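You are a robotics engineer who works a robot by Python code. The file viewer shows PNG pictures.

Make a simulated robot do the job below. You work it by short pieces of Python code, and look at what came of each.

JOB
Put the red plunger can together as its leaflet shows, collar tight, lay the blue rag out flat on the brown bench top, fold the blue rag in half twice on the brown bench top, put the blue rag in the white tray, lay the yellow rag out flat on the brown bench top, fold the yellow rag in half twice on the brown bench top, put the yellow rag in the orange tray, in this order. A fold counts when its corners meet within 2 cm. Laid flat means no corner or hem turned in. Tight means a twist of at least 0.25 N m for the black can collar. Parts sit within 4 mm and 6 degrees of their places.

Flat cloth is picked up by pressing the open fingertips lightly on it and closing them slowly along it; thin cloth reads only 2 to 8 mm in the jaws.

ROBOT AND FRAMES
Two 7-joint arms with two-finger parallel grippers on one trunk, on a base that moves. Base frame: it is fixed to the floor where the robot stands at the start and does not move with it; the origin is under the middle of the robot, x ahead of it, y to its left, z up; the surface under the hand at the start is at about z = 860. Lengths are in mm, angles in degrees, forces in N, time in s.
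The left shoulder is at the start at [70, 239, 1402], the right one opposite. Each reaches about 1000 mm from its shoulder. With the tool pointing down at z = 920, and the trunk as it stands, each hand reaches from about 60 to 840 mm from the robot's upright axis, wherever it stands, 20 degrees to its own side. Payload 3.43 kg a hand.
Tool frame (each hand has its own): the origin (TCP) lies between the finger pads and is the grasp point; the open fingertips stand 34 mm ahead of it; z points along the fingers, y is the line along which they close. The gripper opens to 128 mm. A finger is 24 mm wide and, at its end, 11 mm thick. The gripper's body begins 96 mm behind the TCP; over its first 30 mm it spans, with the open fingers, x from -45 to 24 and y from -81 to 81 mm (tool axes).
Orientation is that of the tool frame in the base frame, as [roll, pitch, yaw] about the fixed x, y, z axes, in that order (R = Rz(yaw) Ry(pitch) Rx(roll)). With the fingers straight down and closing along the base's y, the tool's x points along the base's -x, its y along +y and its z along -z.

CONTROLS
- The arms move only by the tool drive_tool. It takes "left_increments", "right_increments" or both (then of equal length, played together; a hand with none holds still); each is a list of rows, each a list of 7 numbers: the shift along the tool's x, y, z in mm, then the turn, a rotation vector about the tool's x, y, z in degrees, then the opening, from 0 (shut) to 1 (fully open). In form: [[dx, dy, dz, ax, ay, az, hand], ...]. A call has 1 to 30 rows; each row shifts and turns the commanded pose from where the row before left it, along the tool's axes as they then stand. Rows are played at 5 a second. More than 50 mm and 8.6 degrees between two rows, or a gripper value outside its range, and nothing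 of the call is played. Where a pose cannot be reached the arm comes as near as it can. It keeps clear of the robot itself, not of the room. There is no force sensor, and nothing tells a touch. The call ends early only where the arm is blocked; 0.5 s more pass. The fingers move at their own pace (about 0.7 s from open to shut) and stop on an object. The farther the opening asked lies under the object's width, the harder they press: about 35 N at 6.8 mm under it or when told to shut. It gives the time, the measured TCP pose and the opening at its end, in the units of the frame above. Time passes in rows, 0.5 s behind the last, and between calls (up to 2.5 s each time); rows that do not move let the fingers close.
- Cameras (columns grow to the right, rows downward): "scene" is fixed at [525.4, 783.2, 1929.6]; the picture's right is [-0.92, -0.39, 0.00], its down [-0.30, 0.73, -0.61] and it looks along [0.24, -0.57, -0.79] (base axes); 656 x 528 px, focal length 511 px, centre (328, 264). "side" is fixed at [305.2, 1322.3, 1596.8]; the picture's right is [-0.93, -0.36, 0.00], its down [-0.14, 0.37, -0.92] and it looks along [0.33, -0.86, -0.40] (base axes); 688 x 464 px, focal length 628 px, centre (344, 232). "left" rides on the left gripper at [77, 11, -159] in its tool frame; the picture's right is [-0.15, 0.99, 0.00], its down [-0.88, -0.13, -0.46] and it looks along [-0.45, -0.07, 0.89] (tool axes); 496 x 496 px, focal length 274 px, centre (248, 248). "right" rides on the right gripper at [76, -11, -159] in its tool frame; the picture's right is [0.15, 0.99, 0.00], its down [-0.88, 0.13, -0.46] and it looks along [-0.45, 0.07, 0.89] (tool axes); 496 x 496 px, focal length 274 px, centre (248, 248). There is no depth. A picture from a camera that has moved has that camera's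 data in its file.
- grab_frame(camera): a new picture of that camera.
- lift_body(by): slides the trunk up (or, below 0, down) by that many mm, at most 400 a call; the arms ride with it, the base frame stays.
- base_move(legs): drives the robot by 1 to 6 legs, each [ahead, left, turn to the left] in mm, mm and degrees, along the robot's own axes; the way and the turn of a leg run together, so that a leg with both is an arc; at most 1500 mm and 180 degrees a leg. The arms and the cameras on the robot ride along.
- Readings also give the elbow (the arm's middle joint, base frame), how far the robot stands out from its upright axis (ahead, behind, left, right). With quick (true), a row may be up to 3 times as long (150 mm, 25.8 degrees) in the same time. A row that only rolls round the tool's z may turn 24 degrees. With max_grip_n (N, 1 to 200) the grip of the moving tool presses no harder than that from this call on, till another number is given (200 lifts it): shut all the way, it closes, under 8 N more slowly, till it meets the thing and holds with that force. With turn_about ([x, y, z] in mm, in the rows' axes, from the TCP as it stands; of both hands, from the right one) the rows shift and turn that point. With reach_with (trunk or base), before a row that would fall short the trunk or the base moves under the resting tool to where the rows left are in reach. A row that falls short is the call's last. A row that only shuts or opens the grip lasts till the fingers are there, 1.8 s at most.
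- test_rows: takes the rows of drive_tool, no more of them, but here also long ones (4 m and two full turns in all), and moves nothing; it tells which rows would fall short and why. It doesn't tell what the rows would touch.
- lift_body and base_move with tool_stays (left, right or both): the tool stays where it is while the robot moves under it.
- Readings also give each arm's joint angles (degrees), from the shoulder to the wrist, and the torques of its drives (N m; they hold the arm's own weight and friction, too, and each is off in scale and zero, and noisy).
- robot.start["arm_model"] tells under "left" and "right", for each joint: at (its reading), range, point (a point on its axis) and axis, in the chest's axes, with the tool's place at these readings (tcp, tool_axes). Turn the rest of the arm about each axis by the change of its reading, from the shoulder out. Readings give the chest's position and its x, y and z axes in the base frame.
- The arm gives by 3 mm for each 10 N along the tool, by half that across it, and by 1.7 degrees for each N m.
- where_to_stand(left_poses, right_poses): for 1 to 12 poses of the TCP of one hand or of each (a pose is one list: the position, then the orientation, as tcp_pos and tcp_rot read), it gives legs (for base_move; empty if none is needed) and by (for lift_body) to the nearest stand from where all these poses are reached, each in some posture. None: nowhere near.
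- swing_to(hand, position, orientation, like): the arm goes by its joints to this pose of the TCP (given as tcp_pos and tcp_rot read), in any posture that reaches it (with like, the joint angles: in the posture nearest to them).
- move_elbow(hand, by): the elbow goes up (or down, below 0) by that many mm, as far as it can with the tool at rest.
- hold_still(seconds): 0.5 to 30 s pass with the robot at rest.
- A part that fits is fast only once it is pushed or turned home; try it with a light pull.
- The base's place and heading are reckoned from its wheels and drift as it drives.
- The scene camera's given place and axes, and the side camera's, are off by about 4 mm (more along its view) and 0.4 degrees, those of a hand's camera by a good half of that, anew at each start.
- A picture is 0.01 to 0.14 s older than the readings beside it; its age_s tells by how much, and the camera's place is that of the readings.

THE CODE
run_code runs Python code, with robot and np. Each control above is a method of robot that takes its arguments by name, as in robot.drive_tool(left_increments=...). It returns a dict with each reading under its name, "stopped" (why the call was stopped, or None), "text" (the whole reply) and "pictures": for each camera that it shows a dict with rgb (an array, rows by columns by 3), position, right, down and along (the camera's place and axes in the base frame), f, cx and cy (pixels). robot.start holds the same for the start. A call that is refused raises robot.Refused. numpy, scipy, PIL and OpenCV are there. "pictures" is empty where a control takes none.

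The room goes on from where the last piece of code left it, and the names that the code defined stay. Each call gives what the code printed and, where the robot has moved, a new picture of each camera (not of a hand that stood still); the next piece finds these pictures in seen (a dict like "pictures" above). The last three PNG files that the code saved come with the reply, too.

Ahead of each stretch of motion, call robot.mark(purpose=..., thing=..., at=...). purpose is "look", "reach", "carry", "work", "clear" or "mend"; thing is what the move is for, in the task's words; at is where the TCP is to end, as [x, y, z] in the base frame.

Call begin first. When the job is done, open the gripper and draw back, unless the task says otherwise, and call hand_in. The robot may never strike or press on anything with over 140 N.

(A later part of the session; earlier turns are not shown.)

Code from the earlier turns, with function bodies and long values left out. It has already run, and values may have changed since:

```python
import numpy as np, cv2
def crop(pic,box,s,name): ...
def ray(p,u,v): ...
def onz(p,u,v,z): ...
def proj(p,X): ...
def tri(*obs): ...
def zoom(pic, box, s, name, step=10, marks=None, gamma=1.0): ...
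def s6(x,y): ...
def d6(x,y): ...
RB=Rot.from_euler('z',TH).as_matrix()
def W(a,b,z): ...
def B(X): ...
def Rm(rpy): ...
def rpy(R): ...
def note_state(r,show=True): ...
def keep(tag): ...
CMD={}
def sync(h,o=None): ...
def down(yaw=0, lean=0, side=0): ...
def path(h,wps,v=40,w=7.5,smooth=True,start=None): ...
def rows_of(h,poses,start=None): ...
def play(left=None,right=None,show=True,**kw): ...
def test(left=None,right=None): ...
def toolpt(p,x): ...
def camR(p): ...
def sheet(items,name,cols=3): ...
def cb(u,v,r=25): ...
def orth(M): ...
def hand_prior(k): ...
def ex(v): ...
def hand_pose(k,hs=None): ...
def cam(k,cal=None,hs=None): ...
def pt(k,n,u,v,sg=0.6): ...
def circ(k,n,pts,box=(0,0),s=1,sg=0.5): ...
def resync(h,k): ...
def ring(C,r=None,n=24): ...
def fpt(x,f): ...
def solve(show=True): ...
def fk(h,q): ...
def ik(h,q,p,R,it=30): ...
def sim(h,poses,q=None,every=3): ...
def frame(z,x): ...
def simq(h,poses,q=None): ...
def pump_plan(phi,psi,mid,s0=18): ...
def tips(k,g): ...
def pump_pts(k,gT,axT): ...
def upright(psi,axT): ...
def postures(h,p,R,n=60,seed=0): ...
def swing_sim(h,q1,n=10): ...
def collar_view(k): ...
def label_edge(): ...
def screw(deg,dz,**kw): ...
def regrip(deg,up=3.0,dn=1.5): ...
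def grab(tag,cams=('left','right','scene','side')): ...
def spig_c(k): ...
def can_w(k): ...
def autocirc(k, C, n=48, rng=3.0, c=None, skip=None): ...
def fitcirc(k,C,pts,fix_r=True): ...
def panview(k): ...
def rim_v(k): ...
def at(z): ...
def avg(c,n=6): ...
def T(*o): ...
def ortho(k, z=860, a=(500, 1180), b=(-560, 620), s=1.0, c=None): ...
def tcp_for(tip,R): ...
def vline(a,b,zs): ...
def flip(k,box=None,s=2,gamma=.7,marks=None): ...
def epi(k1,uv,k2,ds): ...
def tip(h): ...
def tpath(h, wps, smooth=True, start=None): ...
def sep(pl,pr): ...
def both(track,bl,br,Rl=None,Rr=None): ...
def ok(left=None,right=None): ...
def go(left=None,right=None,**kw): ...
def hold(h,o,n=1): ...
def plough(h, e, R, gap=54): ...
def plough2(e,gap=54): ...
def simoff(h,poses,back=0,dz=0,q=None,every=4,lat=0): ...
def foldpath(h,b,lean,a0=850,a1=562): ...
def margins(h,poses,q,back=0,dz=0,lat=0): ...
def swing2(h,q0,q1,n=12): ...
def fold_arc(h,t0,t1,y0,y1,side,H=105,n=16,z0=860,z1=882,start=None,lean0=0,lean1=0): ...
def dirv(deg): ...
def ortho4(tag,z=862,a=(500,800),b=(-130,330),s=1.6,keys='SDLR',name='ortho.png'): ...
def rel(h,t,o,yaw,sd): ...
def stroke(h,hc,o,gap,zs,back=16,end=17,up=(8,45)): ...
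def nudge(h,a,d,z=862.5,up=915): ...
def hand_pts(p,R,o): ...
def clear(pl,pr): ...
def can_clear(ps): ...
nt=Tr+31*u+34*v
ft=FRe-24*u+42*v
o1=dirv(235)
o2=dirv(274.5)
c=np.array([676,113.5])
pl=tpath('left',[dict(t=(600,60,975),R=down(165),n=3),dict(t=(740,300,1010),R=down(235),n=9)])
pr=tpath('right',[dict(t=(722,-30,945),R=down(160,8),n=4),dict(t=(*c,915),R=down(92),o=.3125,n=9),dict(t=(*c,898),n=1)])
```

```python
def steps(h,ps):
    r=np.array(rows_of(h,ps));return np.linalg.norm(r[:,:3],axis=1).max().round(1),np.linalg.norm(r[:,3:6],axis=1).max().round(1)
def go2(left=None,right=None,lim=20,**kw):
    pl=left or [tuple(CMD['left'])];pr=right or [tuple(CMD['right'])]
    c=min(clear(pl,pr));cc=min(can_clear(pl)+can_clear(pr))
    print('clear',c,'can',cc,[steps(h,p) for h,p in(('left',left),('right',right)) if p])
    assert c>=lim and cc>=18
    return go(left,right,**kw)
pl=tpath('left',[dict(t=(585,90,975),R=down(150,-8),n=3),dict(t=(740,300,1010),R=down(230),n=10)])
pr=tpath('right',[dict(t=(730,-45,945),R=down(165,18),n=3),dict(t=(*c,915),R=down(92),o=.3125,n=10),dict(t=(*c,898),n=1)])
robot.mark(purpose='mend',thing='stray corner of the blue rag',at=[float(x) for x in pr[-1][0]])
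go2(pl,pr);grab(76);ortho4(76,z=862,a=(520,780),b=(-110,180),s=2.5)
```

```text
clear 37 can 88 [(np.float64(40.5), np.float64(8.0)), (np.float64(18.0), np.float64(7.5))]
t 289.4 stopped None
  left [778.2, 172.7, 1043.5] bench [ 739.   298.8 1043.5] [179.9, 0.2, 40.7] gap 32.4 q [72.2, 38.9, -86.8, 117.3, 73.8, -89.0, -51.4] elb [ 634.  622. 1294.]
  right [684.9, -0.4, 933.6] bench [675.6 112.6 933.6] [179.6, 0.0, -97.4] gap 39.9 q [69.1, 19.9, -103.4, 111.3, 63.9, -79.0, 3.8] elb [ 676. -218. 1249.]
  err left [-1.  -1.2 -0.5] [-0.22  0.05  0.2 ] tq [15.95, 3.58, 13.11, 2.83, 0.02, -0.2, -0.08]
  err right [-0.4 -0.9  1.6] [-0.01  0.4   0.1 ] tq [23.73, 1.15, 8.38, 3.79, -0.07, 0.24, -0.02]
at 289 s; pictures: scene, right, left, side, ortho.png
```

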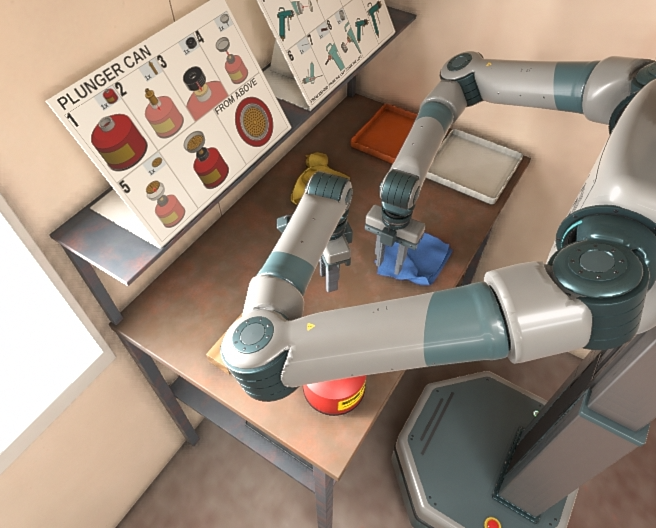

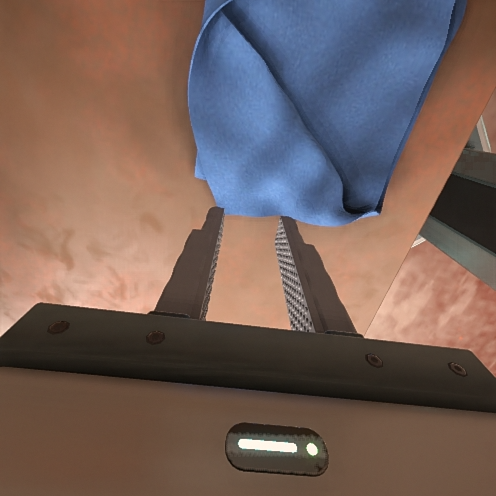

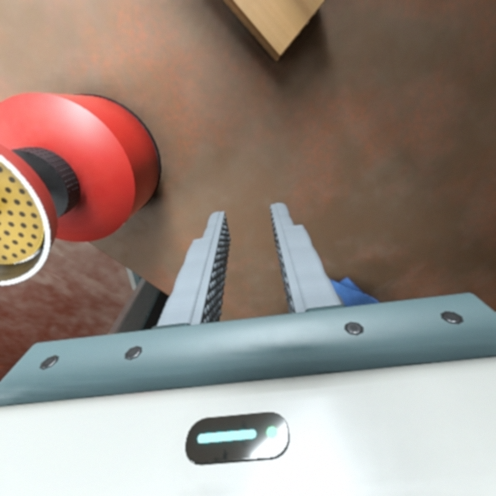

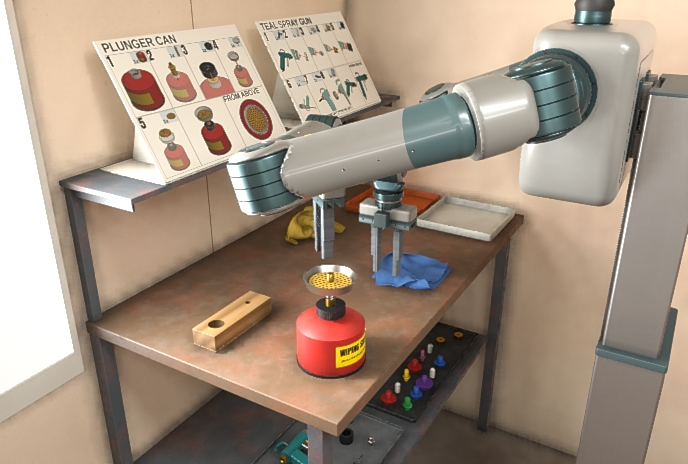

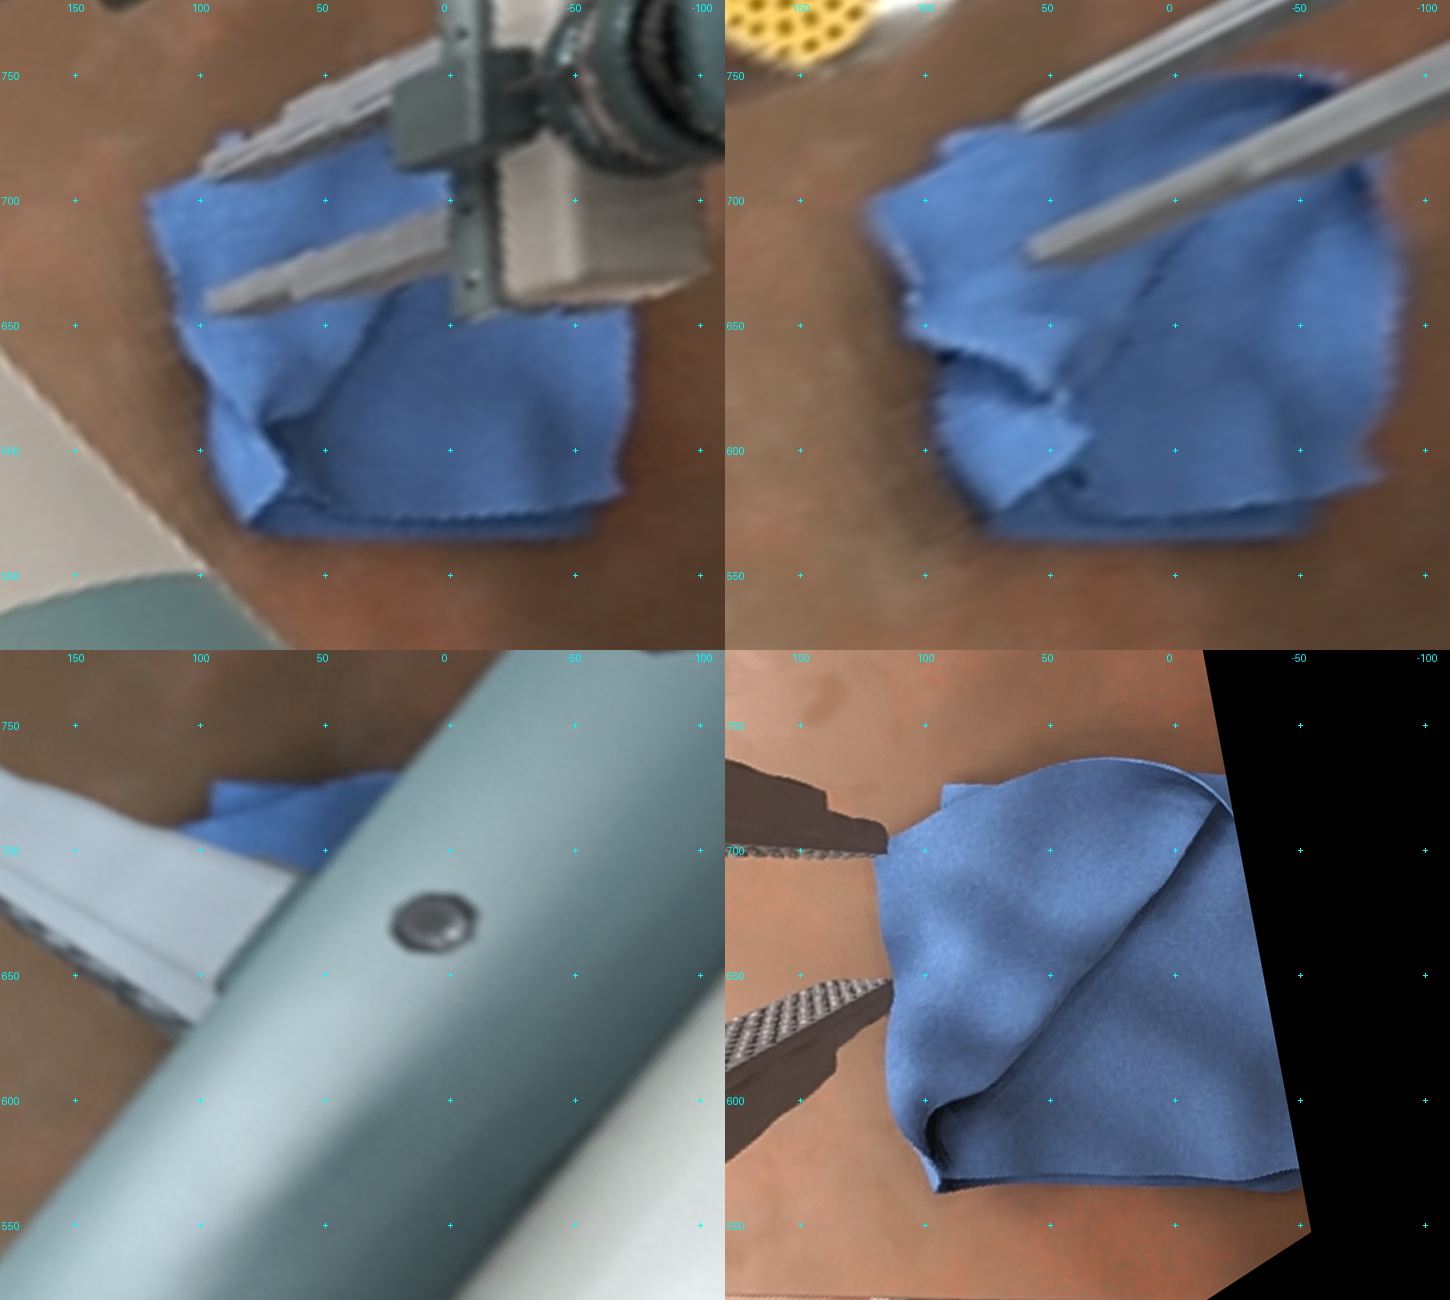

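```python
c=np.array([675,112.]);c1=c-17*dirv(2)
go(right=tpath('right',[dict(t=(*c,870),n=2),dict(t=(*c,857.5),n=2)]),show=False)
go(right=tpath('right',[dict(t=(*c1,857.5),o=0,n=7)],smooth=False))
grab(77);sheet([('R77',(150,60,400,290),3),('S77',(365,225,465,295),7)],'z.png',cols=2)
```

```text
t 292.9 stopped None
  left [778.0, 172.8, 1043.6] bench [ 738.8  298.8 1043.6] [179.9, 0.2, 40.7] gap 32.4 q [72.3, 38.9, -86.7, 117.3, 74.1, -89.1, -51.4] elb [ 637.  623. 1294.]
  right [668.5, 2.2, 896.9] bench [659.  112.5 896.9] [-179.8, 0.0, -97.6] gap 0.3 q [66.1, 19.6, -105.9, 110.6, 59.3, -77.2, 5.6] elb [ 667. -214. 1225.]
  err right [1.  1.1 5.4] [ 0.01 -0.2  -0.1 ] tq [16.78, 1.69, 3.17, 2.84, 0.38, 0.32, 0.09]
at 293 s; pictures: scene, right, side, z.png
```

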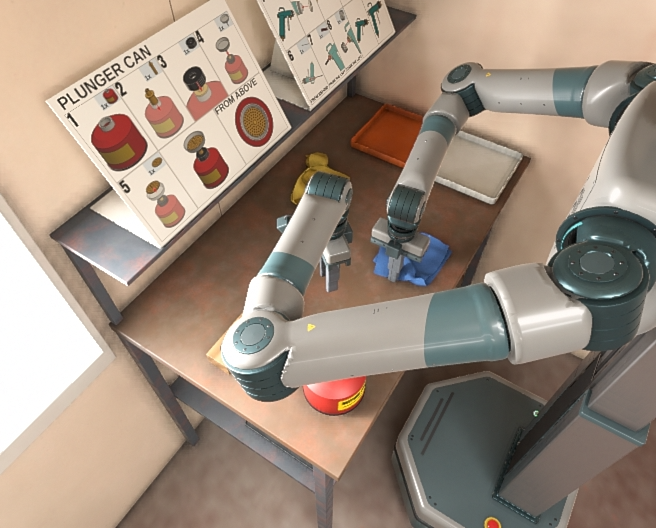

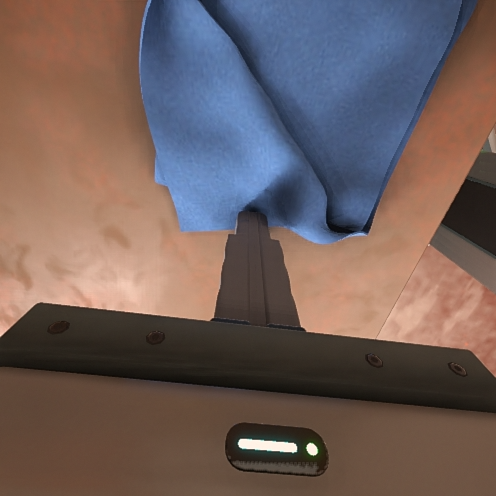

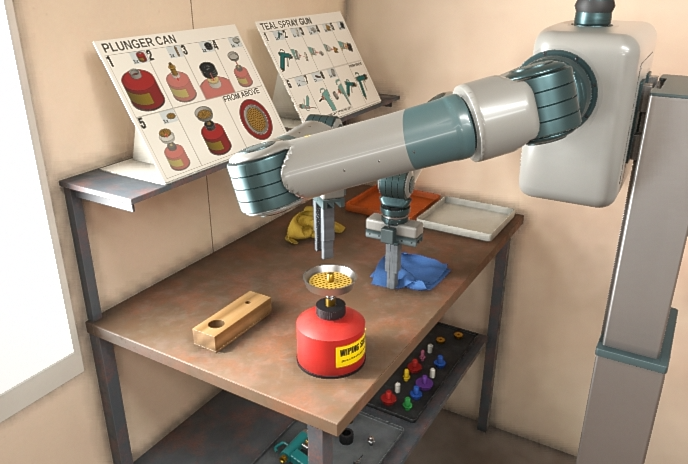

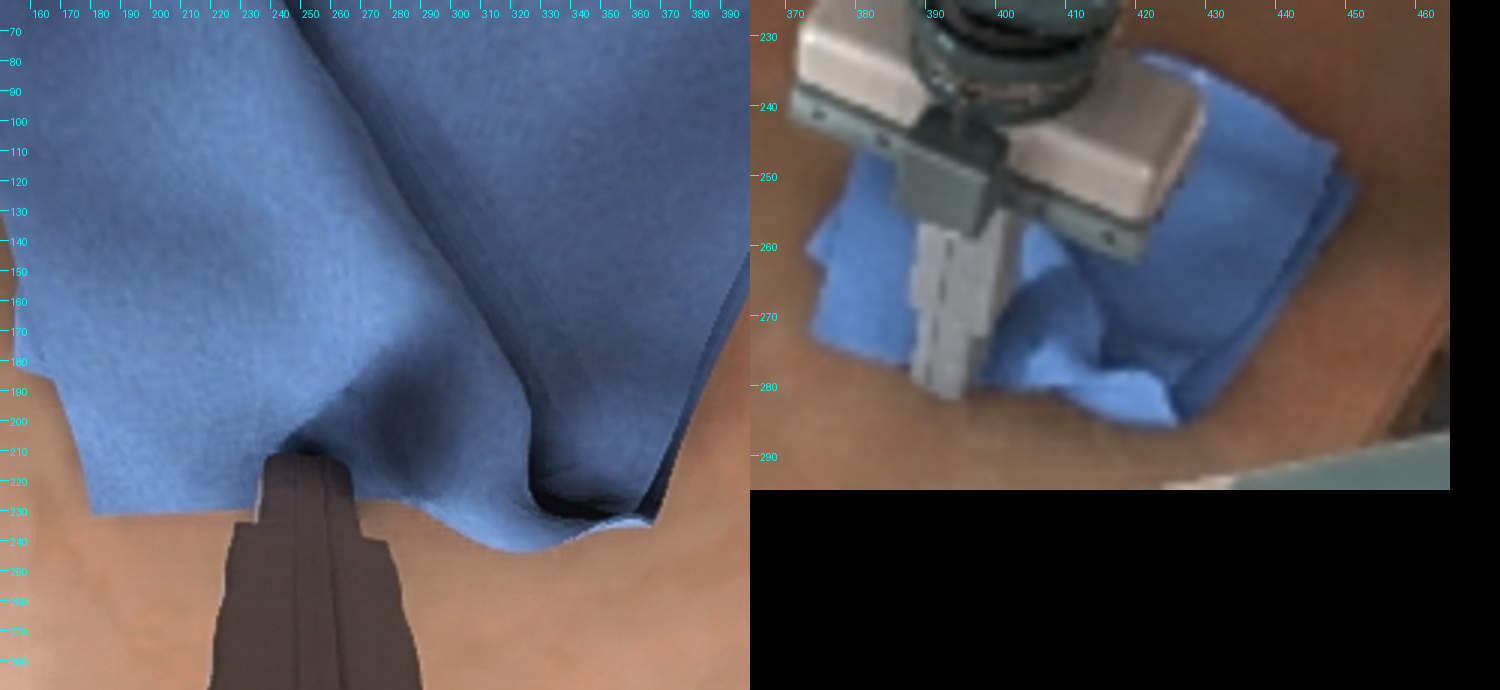

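```python
print(B(onz(cam('R77'),180,231,861)))
c=np.array([678,113.]);c2=c+[-1,9.5]
# side>0 leans the body toward the robot and raises the far finger, so use side<0 to lower it
R6=down(92,0,-7);yy=R6[:,1]@RB;print(yy, 'far finger lower' if (yy[0]*yy[2]<0) else 'far finger higher')
assert yy[0]*yy[2]<0
go2(right=tpath('right',[dict(t=(*c1,876),n=2),dict(t=(*c,876),R=R6,o=.3125,n=3),dict(t=(*c,861),n=3),dict(t=(*c,861),n=1),dict(t=(*c2,861),R=down(102,0,-7),n=3),dict(t=(*c2,857.5),R=down(102),n=2)]))
grab(78);sheet([('R78',(150,60,400,290),3),('S78',(365,225,465,295),7)],'z.png',cols=2)
```

```text
[711.5 126.2 861. ]
[-0.99194152 -0.03463936  0.12186934] far finger lower
clear 46 can 88 [(np.float64(9.2), np.float64(3.5))]
t 296.3 stopped None
  left [776.7, 172.9, 1043.7] bench [ 737.5  298.7 1043.7] [179.9, 0.2, 40.7] gap 32.4 q [72.3, 38.9, -86.7, 117.4, 74.1, -89.2, -51.3] elb [ 637.  623. 1294.]
  right [687.5, 10.2, 897.1] bench [676.4 123.5 897.1] [179.8, -0.3, -87.4] gap 39.7 q [67.9, 17.6, -106.7, 106.8, 62.1, -75.5, -6.3] elb [ 678. -200. 1235.]
  err right [-0.6  1.   5.6] [-0.34  0.13  0.1 ] tq [19.77, 0.31, 4.58, 2.29, 0.06, 0.75, 0.01]
at 296 s; pictures: scene, right, side, z.png
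```

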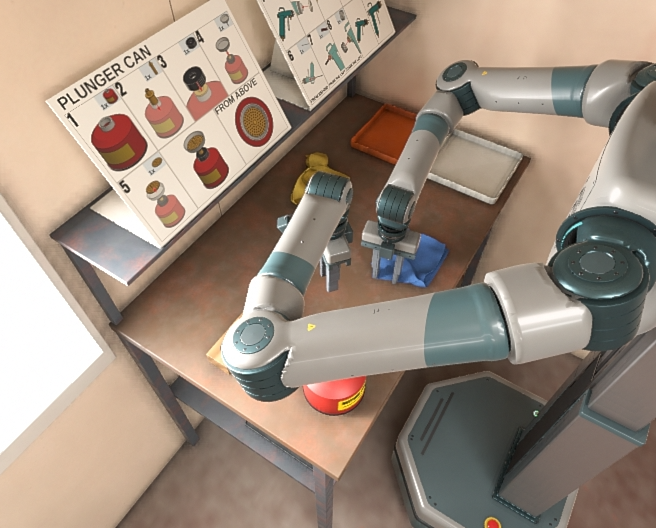

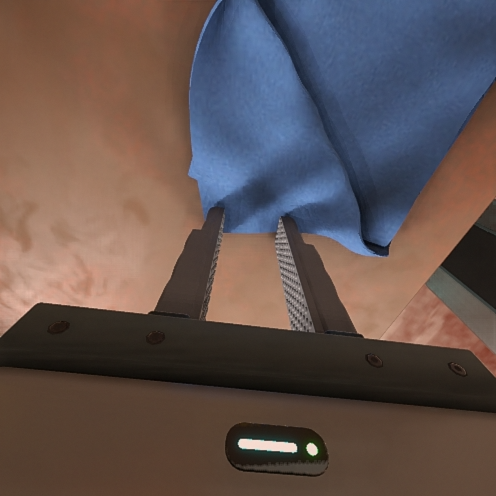

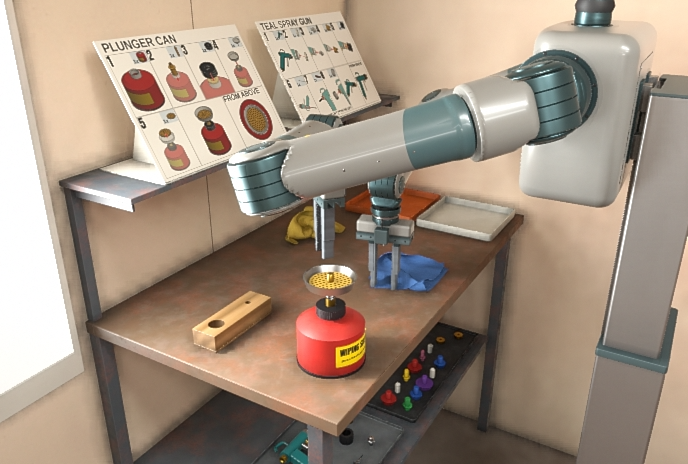

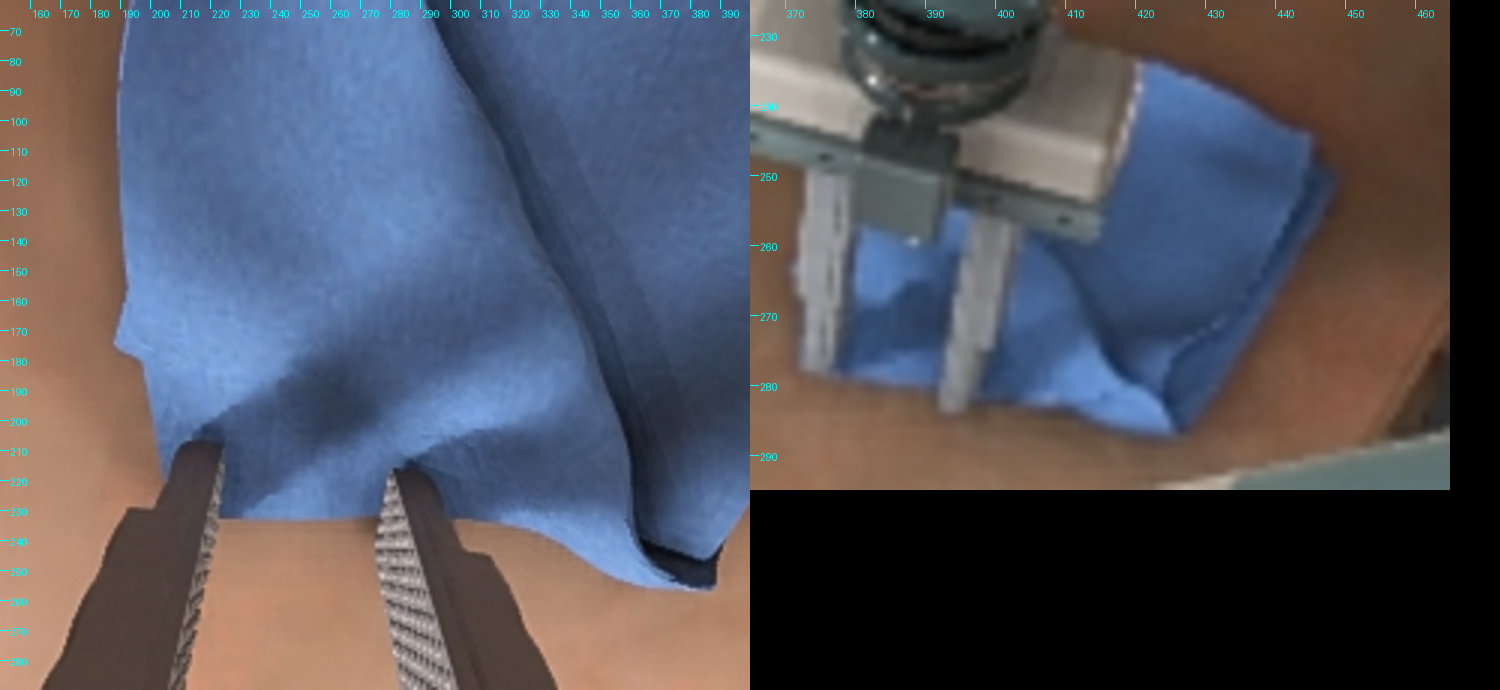

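```python
print('F',B(onz(cam('R78'),188,175,863)),'M',B(onz(cam('R78'),388,256,863)),'hem',B(onz(cam('R78'),224,232.5,861)),B(onz(cam('R78'),300,233,861)))
ortho4(78,z=862,a=(520,780),b=(-110,180),s=2.5,keys='SR')
print(tips('R78',39.7) if True else '')
```

```text
F [731.1 101.7 863. ] M [565.7 107.9 863. ] hem [694.2 134.9 861. ] [639.3 114.9 861. ]
[[707.90278094  21.71205613 862.98001222]
 [666.82438453  19.87066645 863.11854819]
 [708.94353911  -1.49440804 863.12822713]
 [667.8651427   -3.33579772 863.2667631 ]]
at 296 s; pictures: ortho.png
```

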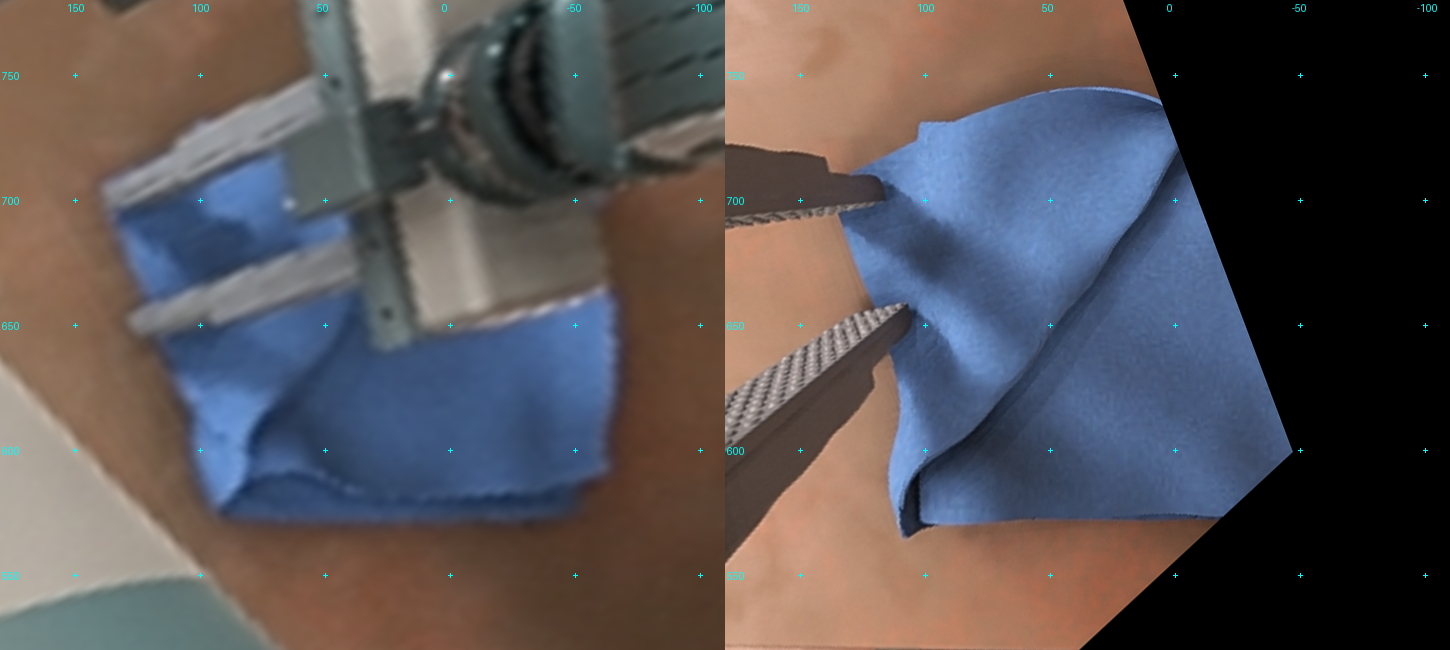

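```python
c3=c2+[6,7.5]
go(right=tpath('right',[dict(t=(*c2,867),n=2),dict(t=(*c3,867),R=down(106),n=1),dict(t=(*c3,856.5),n=2),dict(n=1)]))
grab(79);print(tips('R79',39.7)@RB,'F',B(onz(cam('R79'),188,175,863)))
sheet([('R79',(150,60,400,290),3),('S79',(365,225,465,295),7)],'z.png',cols=2)
```

```text
t 297.8 stopped None
  left [776.5, 173.6, 1044.7] bench [ 737.2  299.4 1044.7] [179.9, 0.1, 40.7] gap 32.4 q [72.3, 38.9, -86.7, 117.4, 74.1, -89.2, -51.3] elb [ 636.  623. 1296.]
  right [695.6, 16.2, 893.6] bench [683.4 130.8 893.6] [179.7, -0.2, -83.6] gap 40.2 q [68.3, 16.4, -107.0, 105.2, 62.9, -74.9, -10.6] elb [ 678. -192. 1234.]
  err right [0.4 0.8 3.1] [-0.27  0.23 -0.1 ] tq [19.84, -0.15, 5.35, 1.31, -0.35, 0.51, -0.03]
[[699.73819342 147.18257795 860.52942593]
 [660.19349358 135.91165992 860.69580054]
 [706.10603511 124.84248561 860.6558803 ]
 [666.56133527 113.57156758 860.8222549 ]] F [738.3 112.5 863. ]
at 298 s; pictures: scene, right, side, z.png
```

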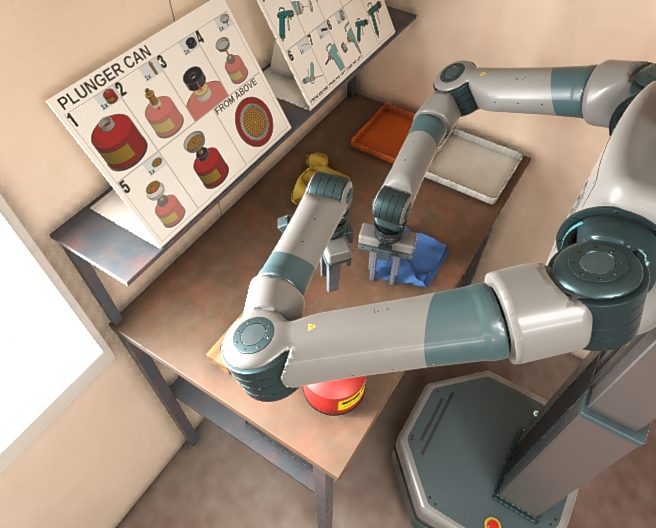

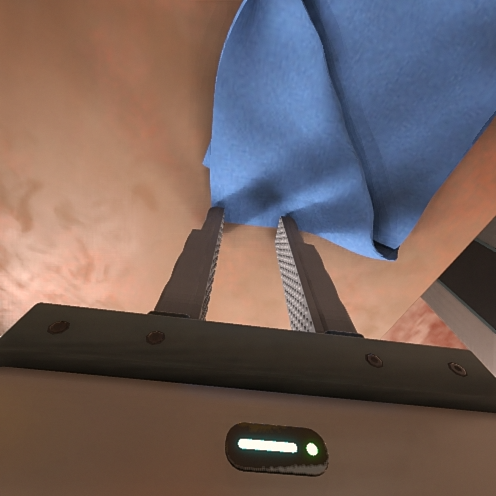

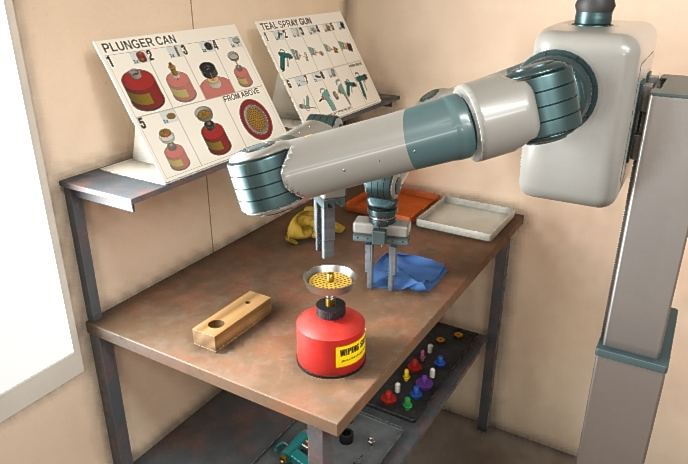

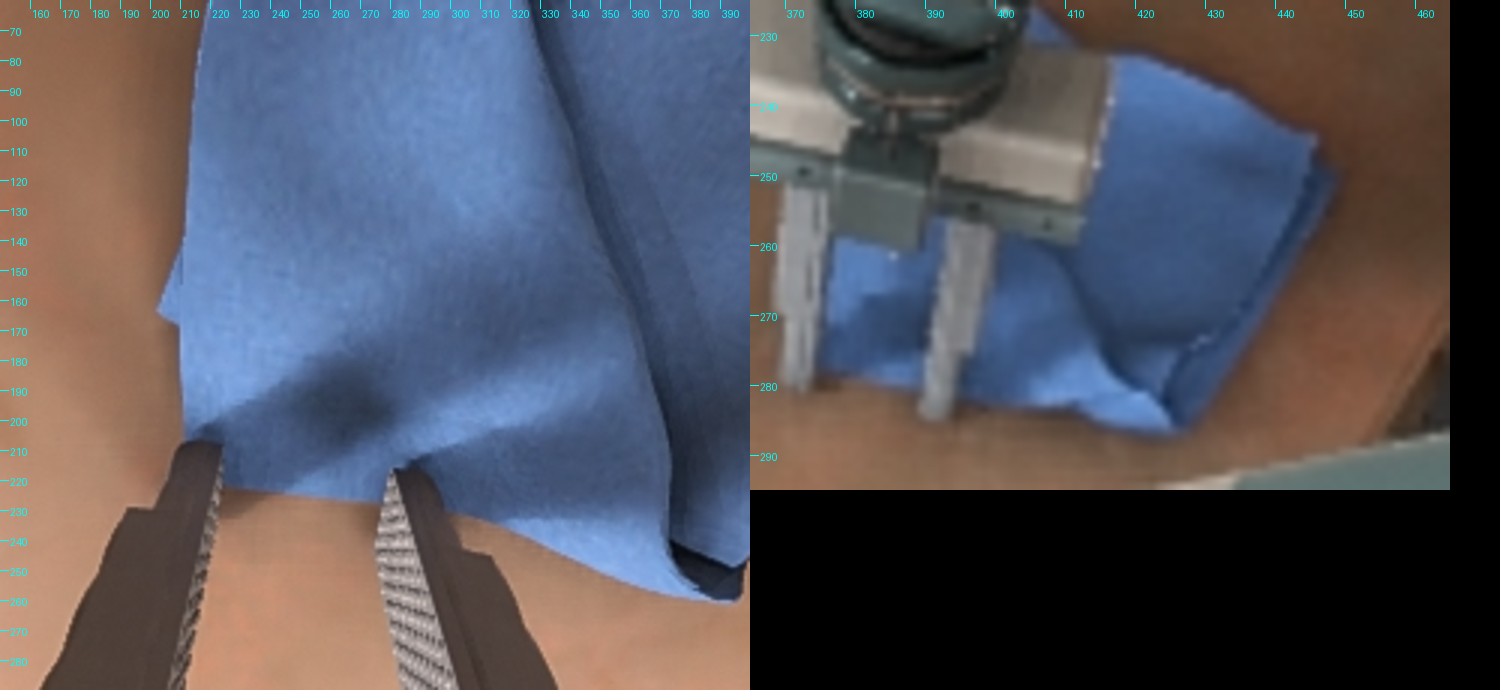

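```python
c4=c3-14*dirv(16)
go(right=tpath('right',[dict(t=(*c4,856.5),o=0,n=7)],smooth=False))
grab(80);sheet([('R80',(150,60,400,290),3),('S80',(365,225,465,295),7)],'z.png',cols=2);ortho4(80,z=862,a=(520,780),b=(-110,180),s=2.5,keys='SD')
```

```text
t 299.8 stopped None
  left [776.8, 173.5, 1043.3] bench [ 737.5  299.3 1043.3] [179.9, 0.2, 40.7] gap 32.4 q [72.3, 38.9, -86.7, 117.4, 74.1, -89.2, -51.3] elb [ 639.  621. 1295.]
  right [681.8, 15.0, 894.7] bench [670.  127.3 894.7] [-179.6, -0.3, -83.3] gap 0.1 q [67.8, 17.0, -107.4, 107.8, 60.9, -75.5, -8.5] elb [ 678. -193. 1233.]
  err right [0.4 1.2 4.2] [-0.18 -0.47  0.2 ] tq [16.98, 1.67, 2.02, 3.05, 0.4, 0.08, 0.1]
at 300 s; pictures: scene, right, side, z.png, ortho.png
```

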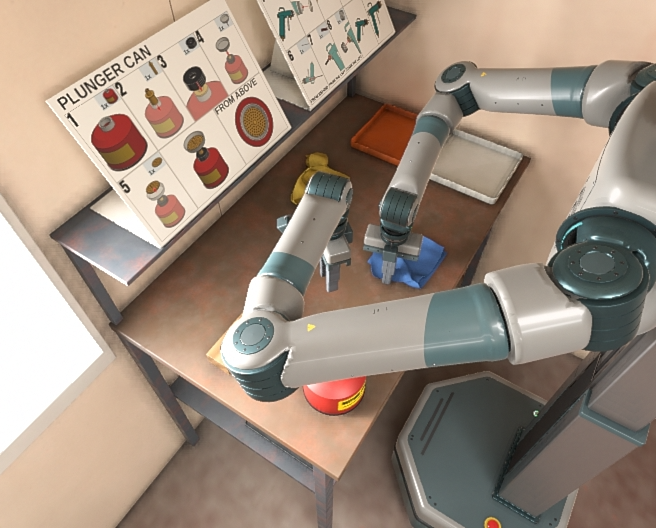

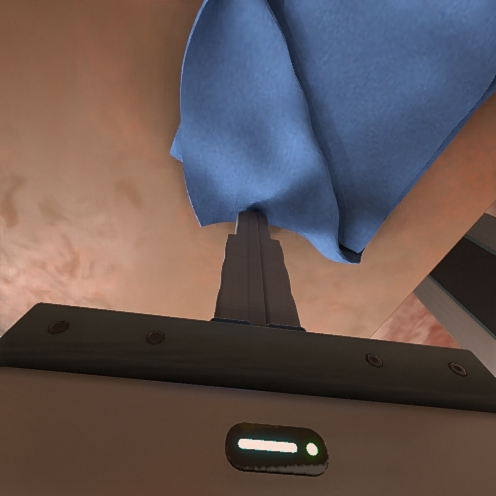

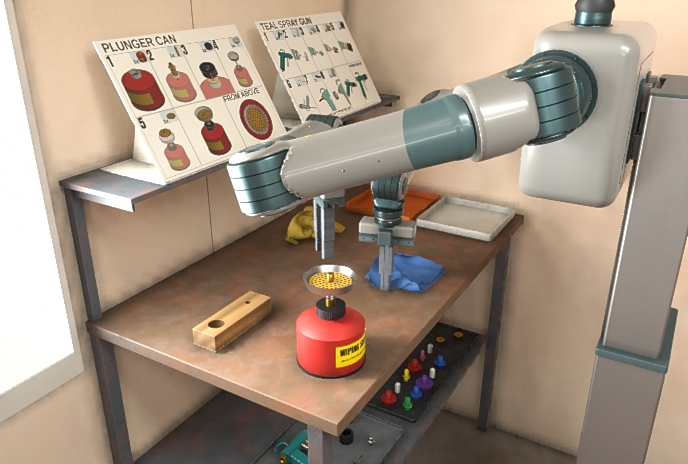

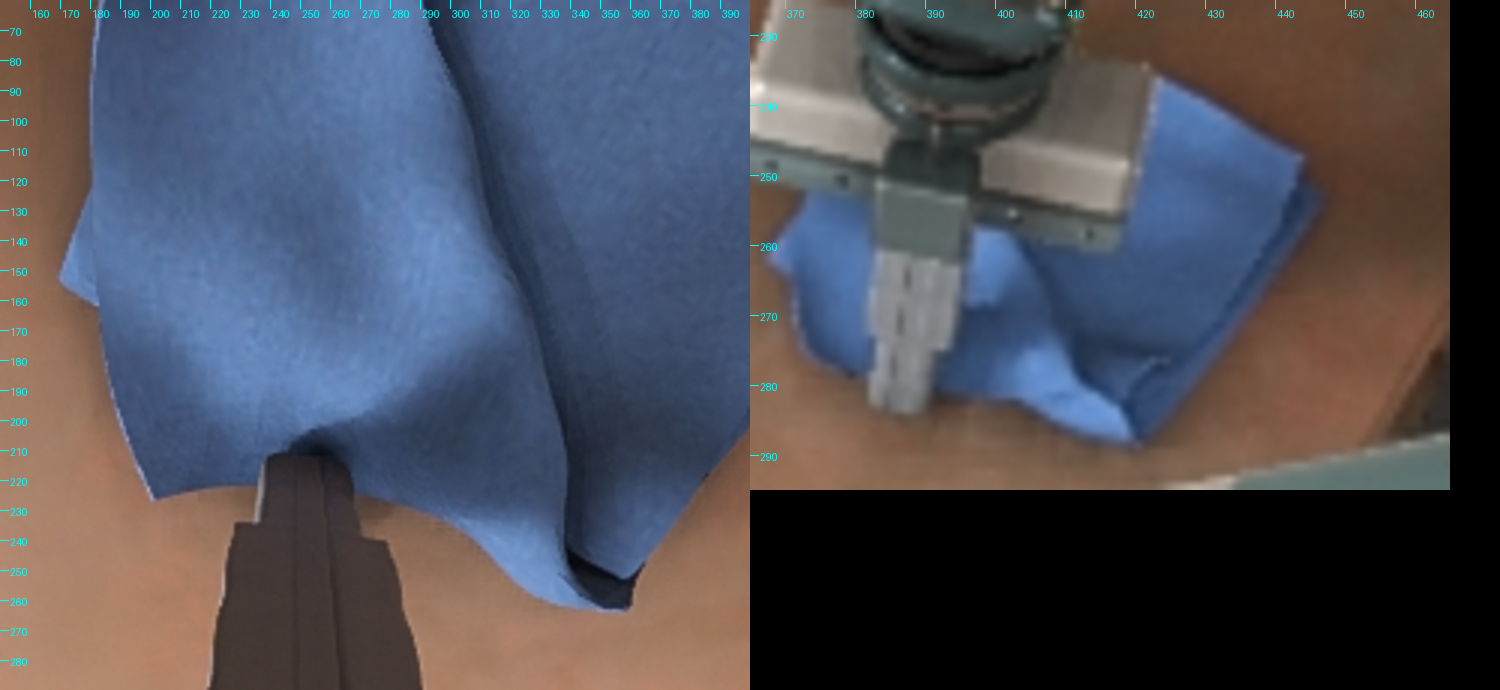

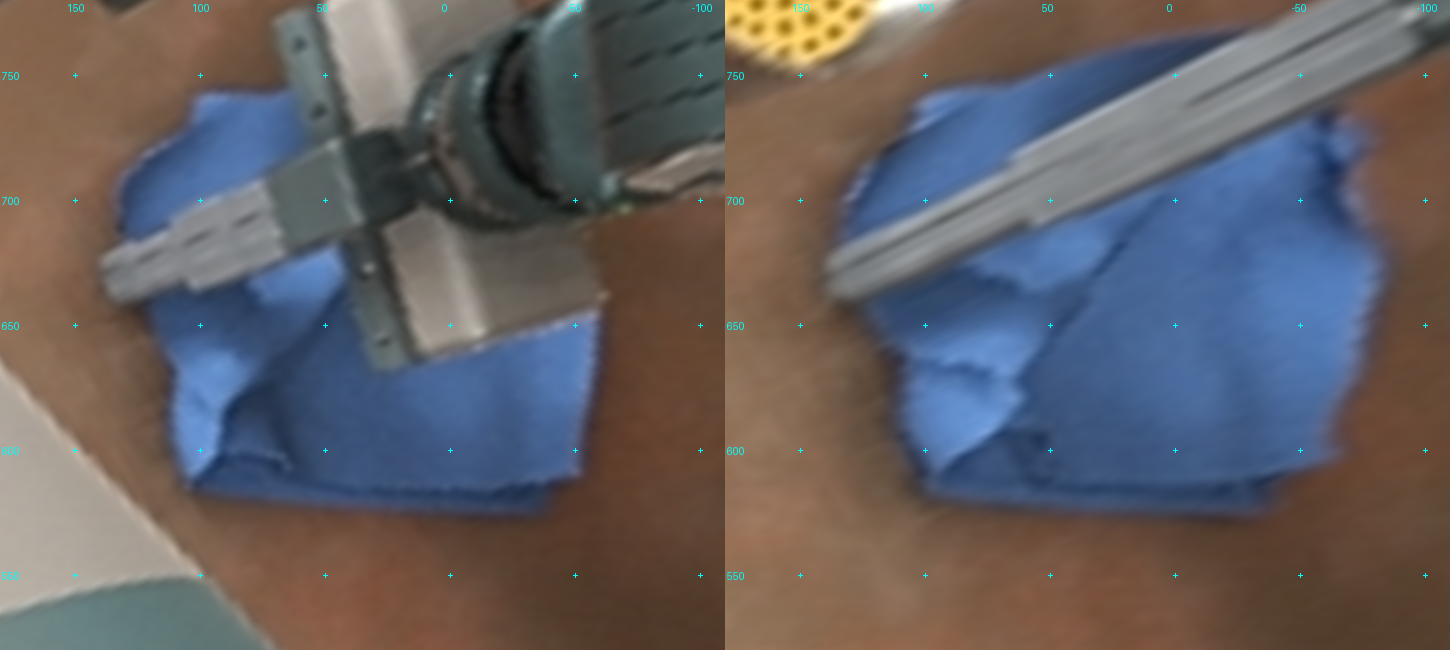

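```python
sheet([('R80',(150,90,300,260),4),('S80',(355,240,405,295),12),('D80',(355,250,405,300),13),('L80',(290,250,390,320),6)],'z.png',cols=4)
for p in [(200.5,226),(190,200),(183,165),(181,120)]:
  print(p)
  for z in (862,870,878,886):
    X=onz(cam('R80'),*p,z);print('  ',z,B(X),'S',proj(cam('S80'),X).round(1),'D',proj(cam('D80'),X).round(1),'L',proj(cam('L80'),X).round(1))
```

```text
(200.5, 226)
   862 [705.1 141.6 862. ] S [372.2 278.5] D [370.  287.3] L [314.7 267.4]
   870 [705.1 138.  870. ] S [373.1 275.7] D [370.8 283.8] L [317.6 271.8]
   878 [705.  134.4 878. ] S [374.  272.9] D [371.5 280.3] L [320.6 276.3]
   886 [705.  130.8 886. ] S [374.9 270. ] D [372.3 276.9] L [323.7 280.9]
(190, 200)
   862 [718.9 125.9 862. ] S [370.5 272.1] D [368.  283.3] L [329.1 267.4]
   870 [718.3 122.9 870. ] S [371.4 269.5] D [368.8 280.1] L [331.6 271.8]
   878 [717.7 120.  878. ] S [372.4 267. ] D [369.7 276.8] L [334.2 276.3]
   886 [717. 117. 886.] S [373.4 264.4] D [370.5 273.5] L [336.9 281. ]
(183, 165)
   862 [731.3 104.8 862. ] S [370.2 264.6] D [367.6 278.8] L [345.1 270.3]
   870 [730.2 102.7 870. ] S [371.2 262.4] D [368.4 275.7] L [347.2 274.5]
   878 [729.  100.6 878. ] S [372.2 260.2] D [369.3 272.7] L [349.3 278.9]
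   886 [727.9  98.6 886. ] S [373.1 257.9] D [370.1 269.6] L [351.5 283.5]
(181, 120)
   862 [741.3  79.  862. ] S [371.6 256.5] D [368.8 273.8] L [361.6 275.8]
   870 [739.7  78.  870. ] S [372.5 254.6] D [369.6 271. ] L [363.2 279.9]
   878 [738.2  77.  878. ] S [373.4 252.7] D [370.4 268.2] L [364.9 284.1]
   886 [736.6  76.  886. ] S [374.3 250.8] D [371.2 265.4] L [366.6 288.4]
at 300 s; pictures: none, as the robot has not moved
```

```python
sheet([('R80',(150,90,300,260),4),('S80',(355,240,405,295),12),('D80',(355,250,405,300),13),('L80',(290,250,390,320),6)],'z2.png',cols=2)
```

```text
at 300 s; pictures: z2.png
```

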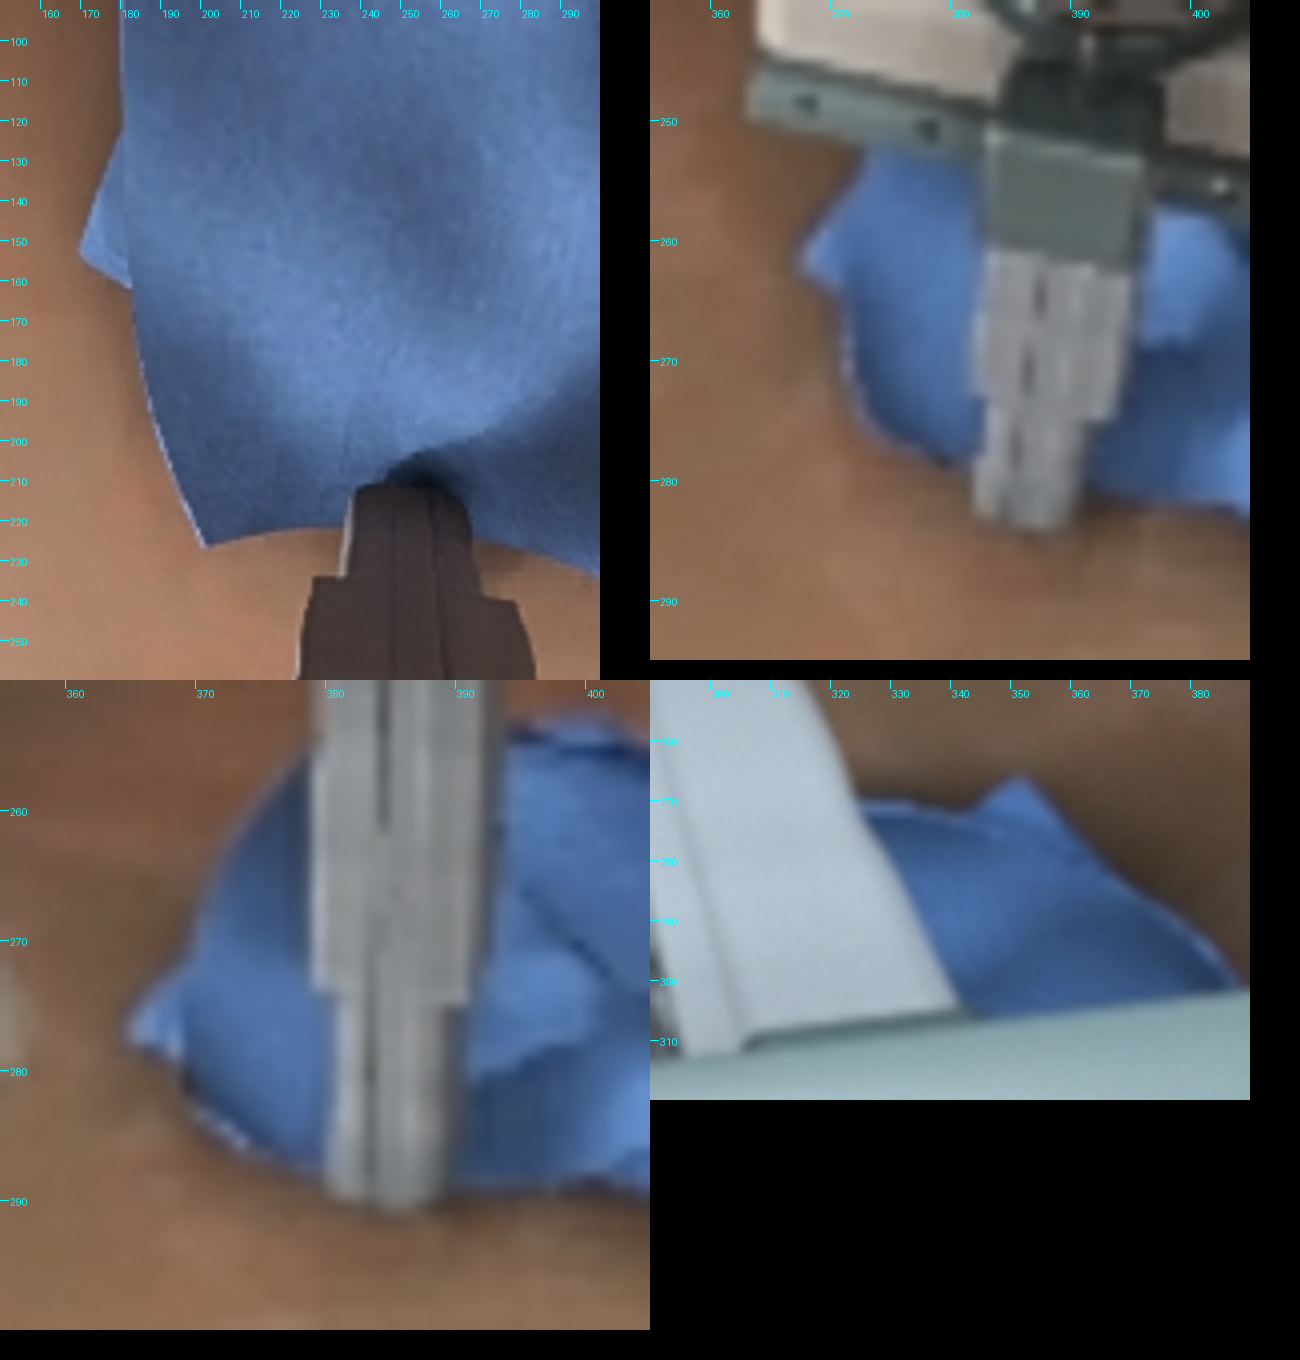

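```python
e=dirv(16);c5=c4+27*e
go(right=tpath('right',[dict(t=(*(c4+9*e),858.5),R=down(106,0,5),o=.14,n=2),dict(t=(*c5,860.5),R=down(106,0,5),o=.42,n=3),dict(t=(*c5,858),R=down(106,0,1),n=2)],smooth=False))
grab(81);sheet([('R81',(150,120,330,280),4),('S81',(355,240,405,295),12),('D81',(355,250,405,300),13)],'z.png',cols=3)
```

```text
t 301.6 stopped None
  left [776.7, 173.2, 1043.4] bench [ 737.5  299.  1043.4] [179.9, 0.2, 40.7] gap 32.4 q [72.4, 38.8, -86.7, 117.4, 74.1, -89.2, -51.3] elb [ 638.  621. 1294.]
  right [706.1, 17.0, 895.6] bench [693.6 133.3 895.6] [-179.7, 0.0, -83.4] gap 53.5 q [68.4, 16.2, -106.3, 103.6, 63.2, -74.4, -12.3] elb [ 678. -186. 1238.]
  err right [-1.3 -0.1  3.6] [-0.19  0.67  0.1 ] tq [22.39, 0.33, 6.18, 1.16, -0.76, 0.6, -0.11]
at 302 s; pictures: scene, right, side
```

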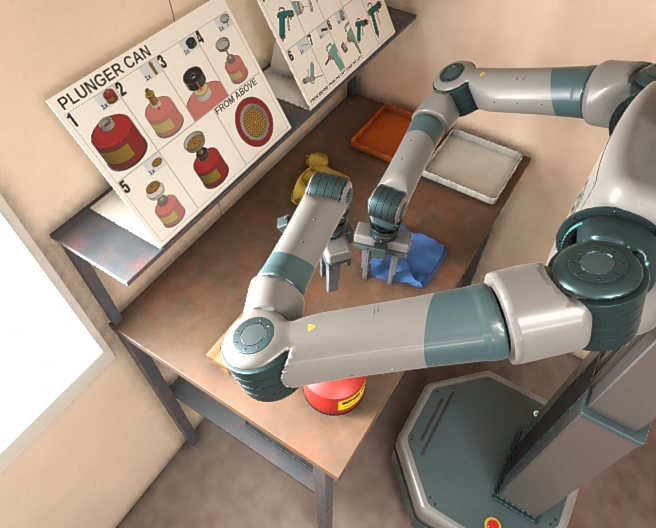

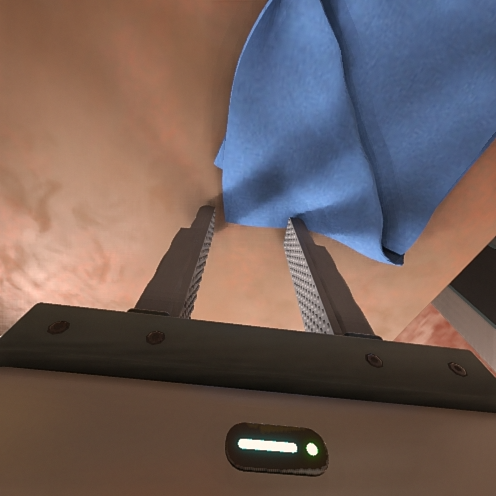

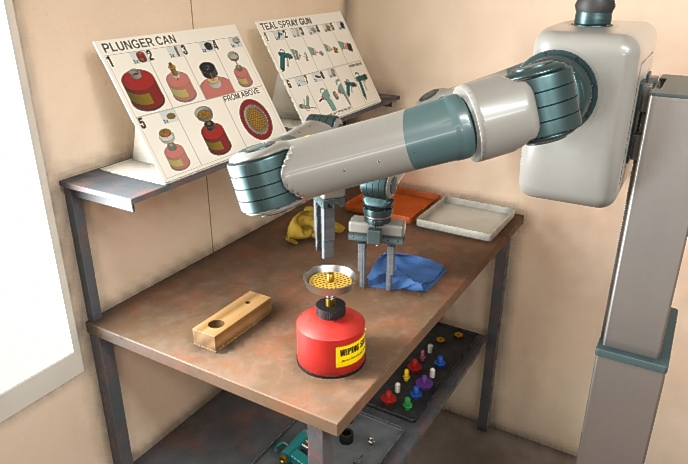

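```python
sheet([('R81',(150,120,330,280),4),('S81',(355,240,405,295),12),('D81',(355,250,405,300),13)],'z3.png',cols=3)
for z in (862,866,870,878):
    X=onz(cam('R81'),225.5,222.5,z);print('  ',z,B(X),'S',proj(cam('S81'),X).round(1),'D',proj(cam('D81'),X).round(1))
```

```text
862 [712.8 138.4 862. ] S [370.2 276.3] D [367.8 286. ]
   866 [713.1 136.8 866. ] S [370.5 274.9] D [368.1 284.3]
   870 [713.5 135.2 870. ] S [370.8 273.5] D [368.3 282.5]
   878 [714.1 131.9 878. ] S [371.4 270.7] D [368.7 279.1]
at 302 s; pictures: none, as the robot has not moved
```

```python
sheet([('R81',(150,120,330,280),4),('S81',(355,240,405,295),12),('D81',(355,250,405,300),13)],'z3.png',cols=2)
```

```text
at 302 s; pictures: z3.png
```

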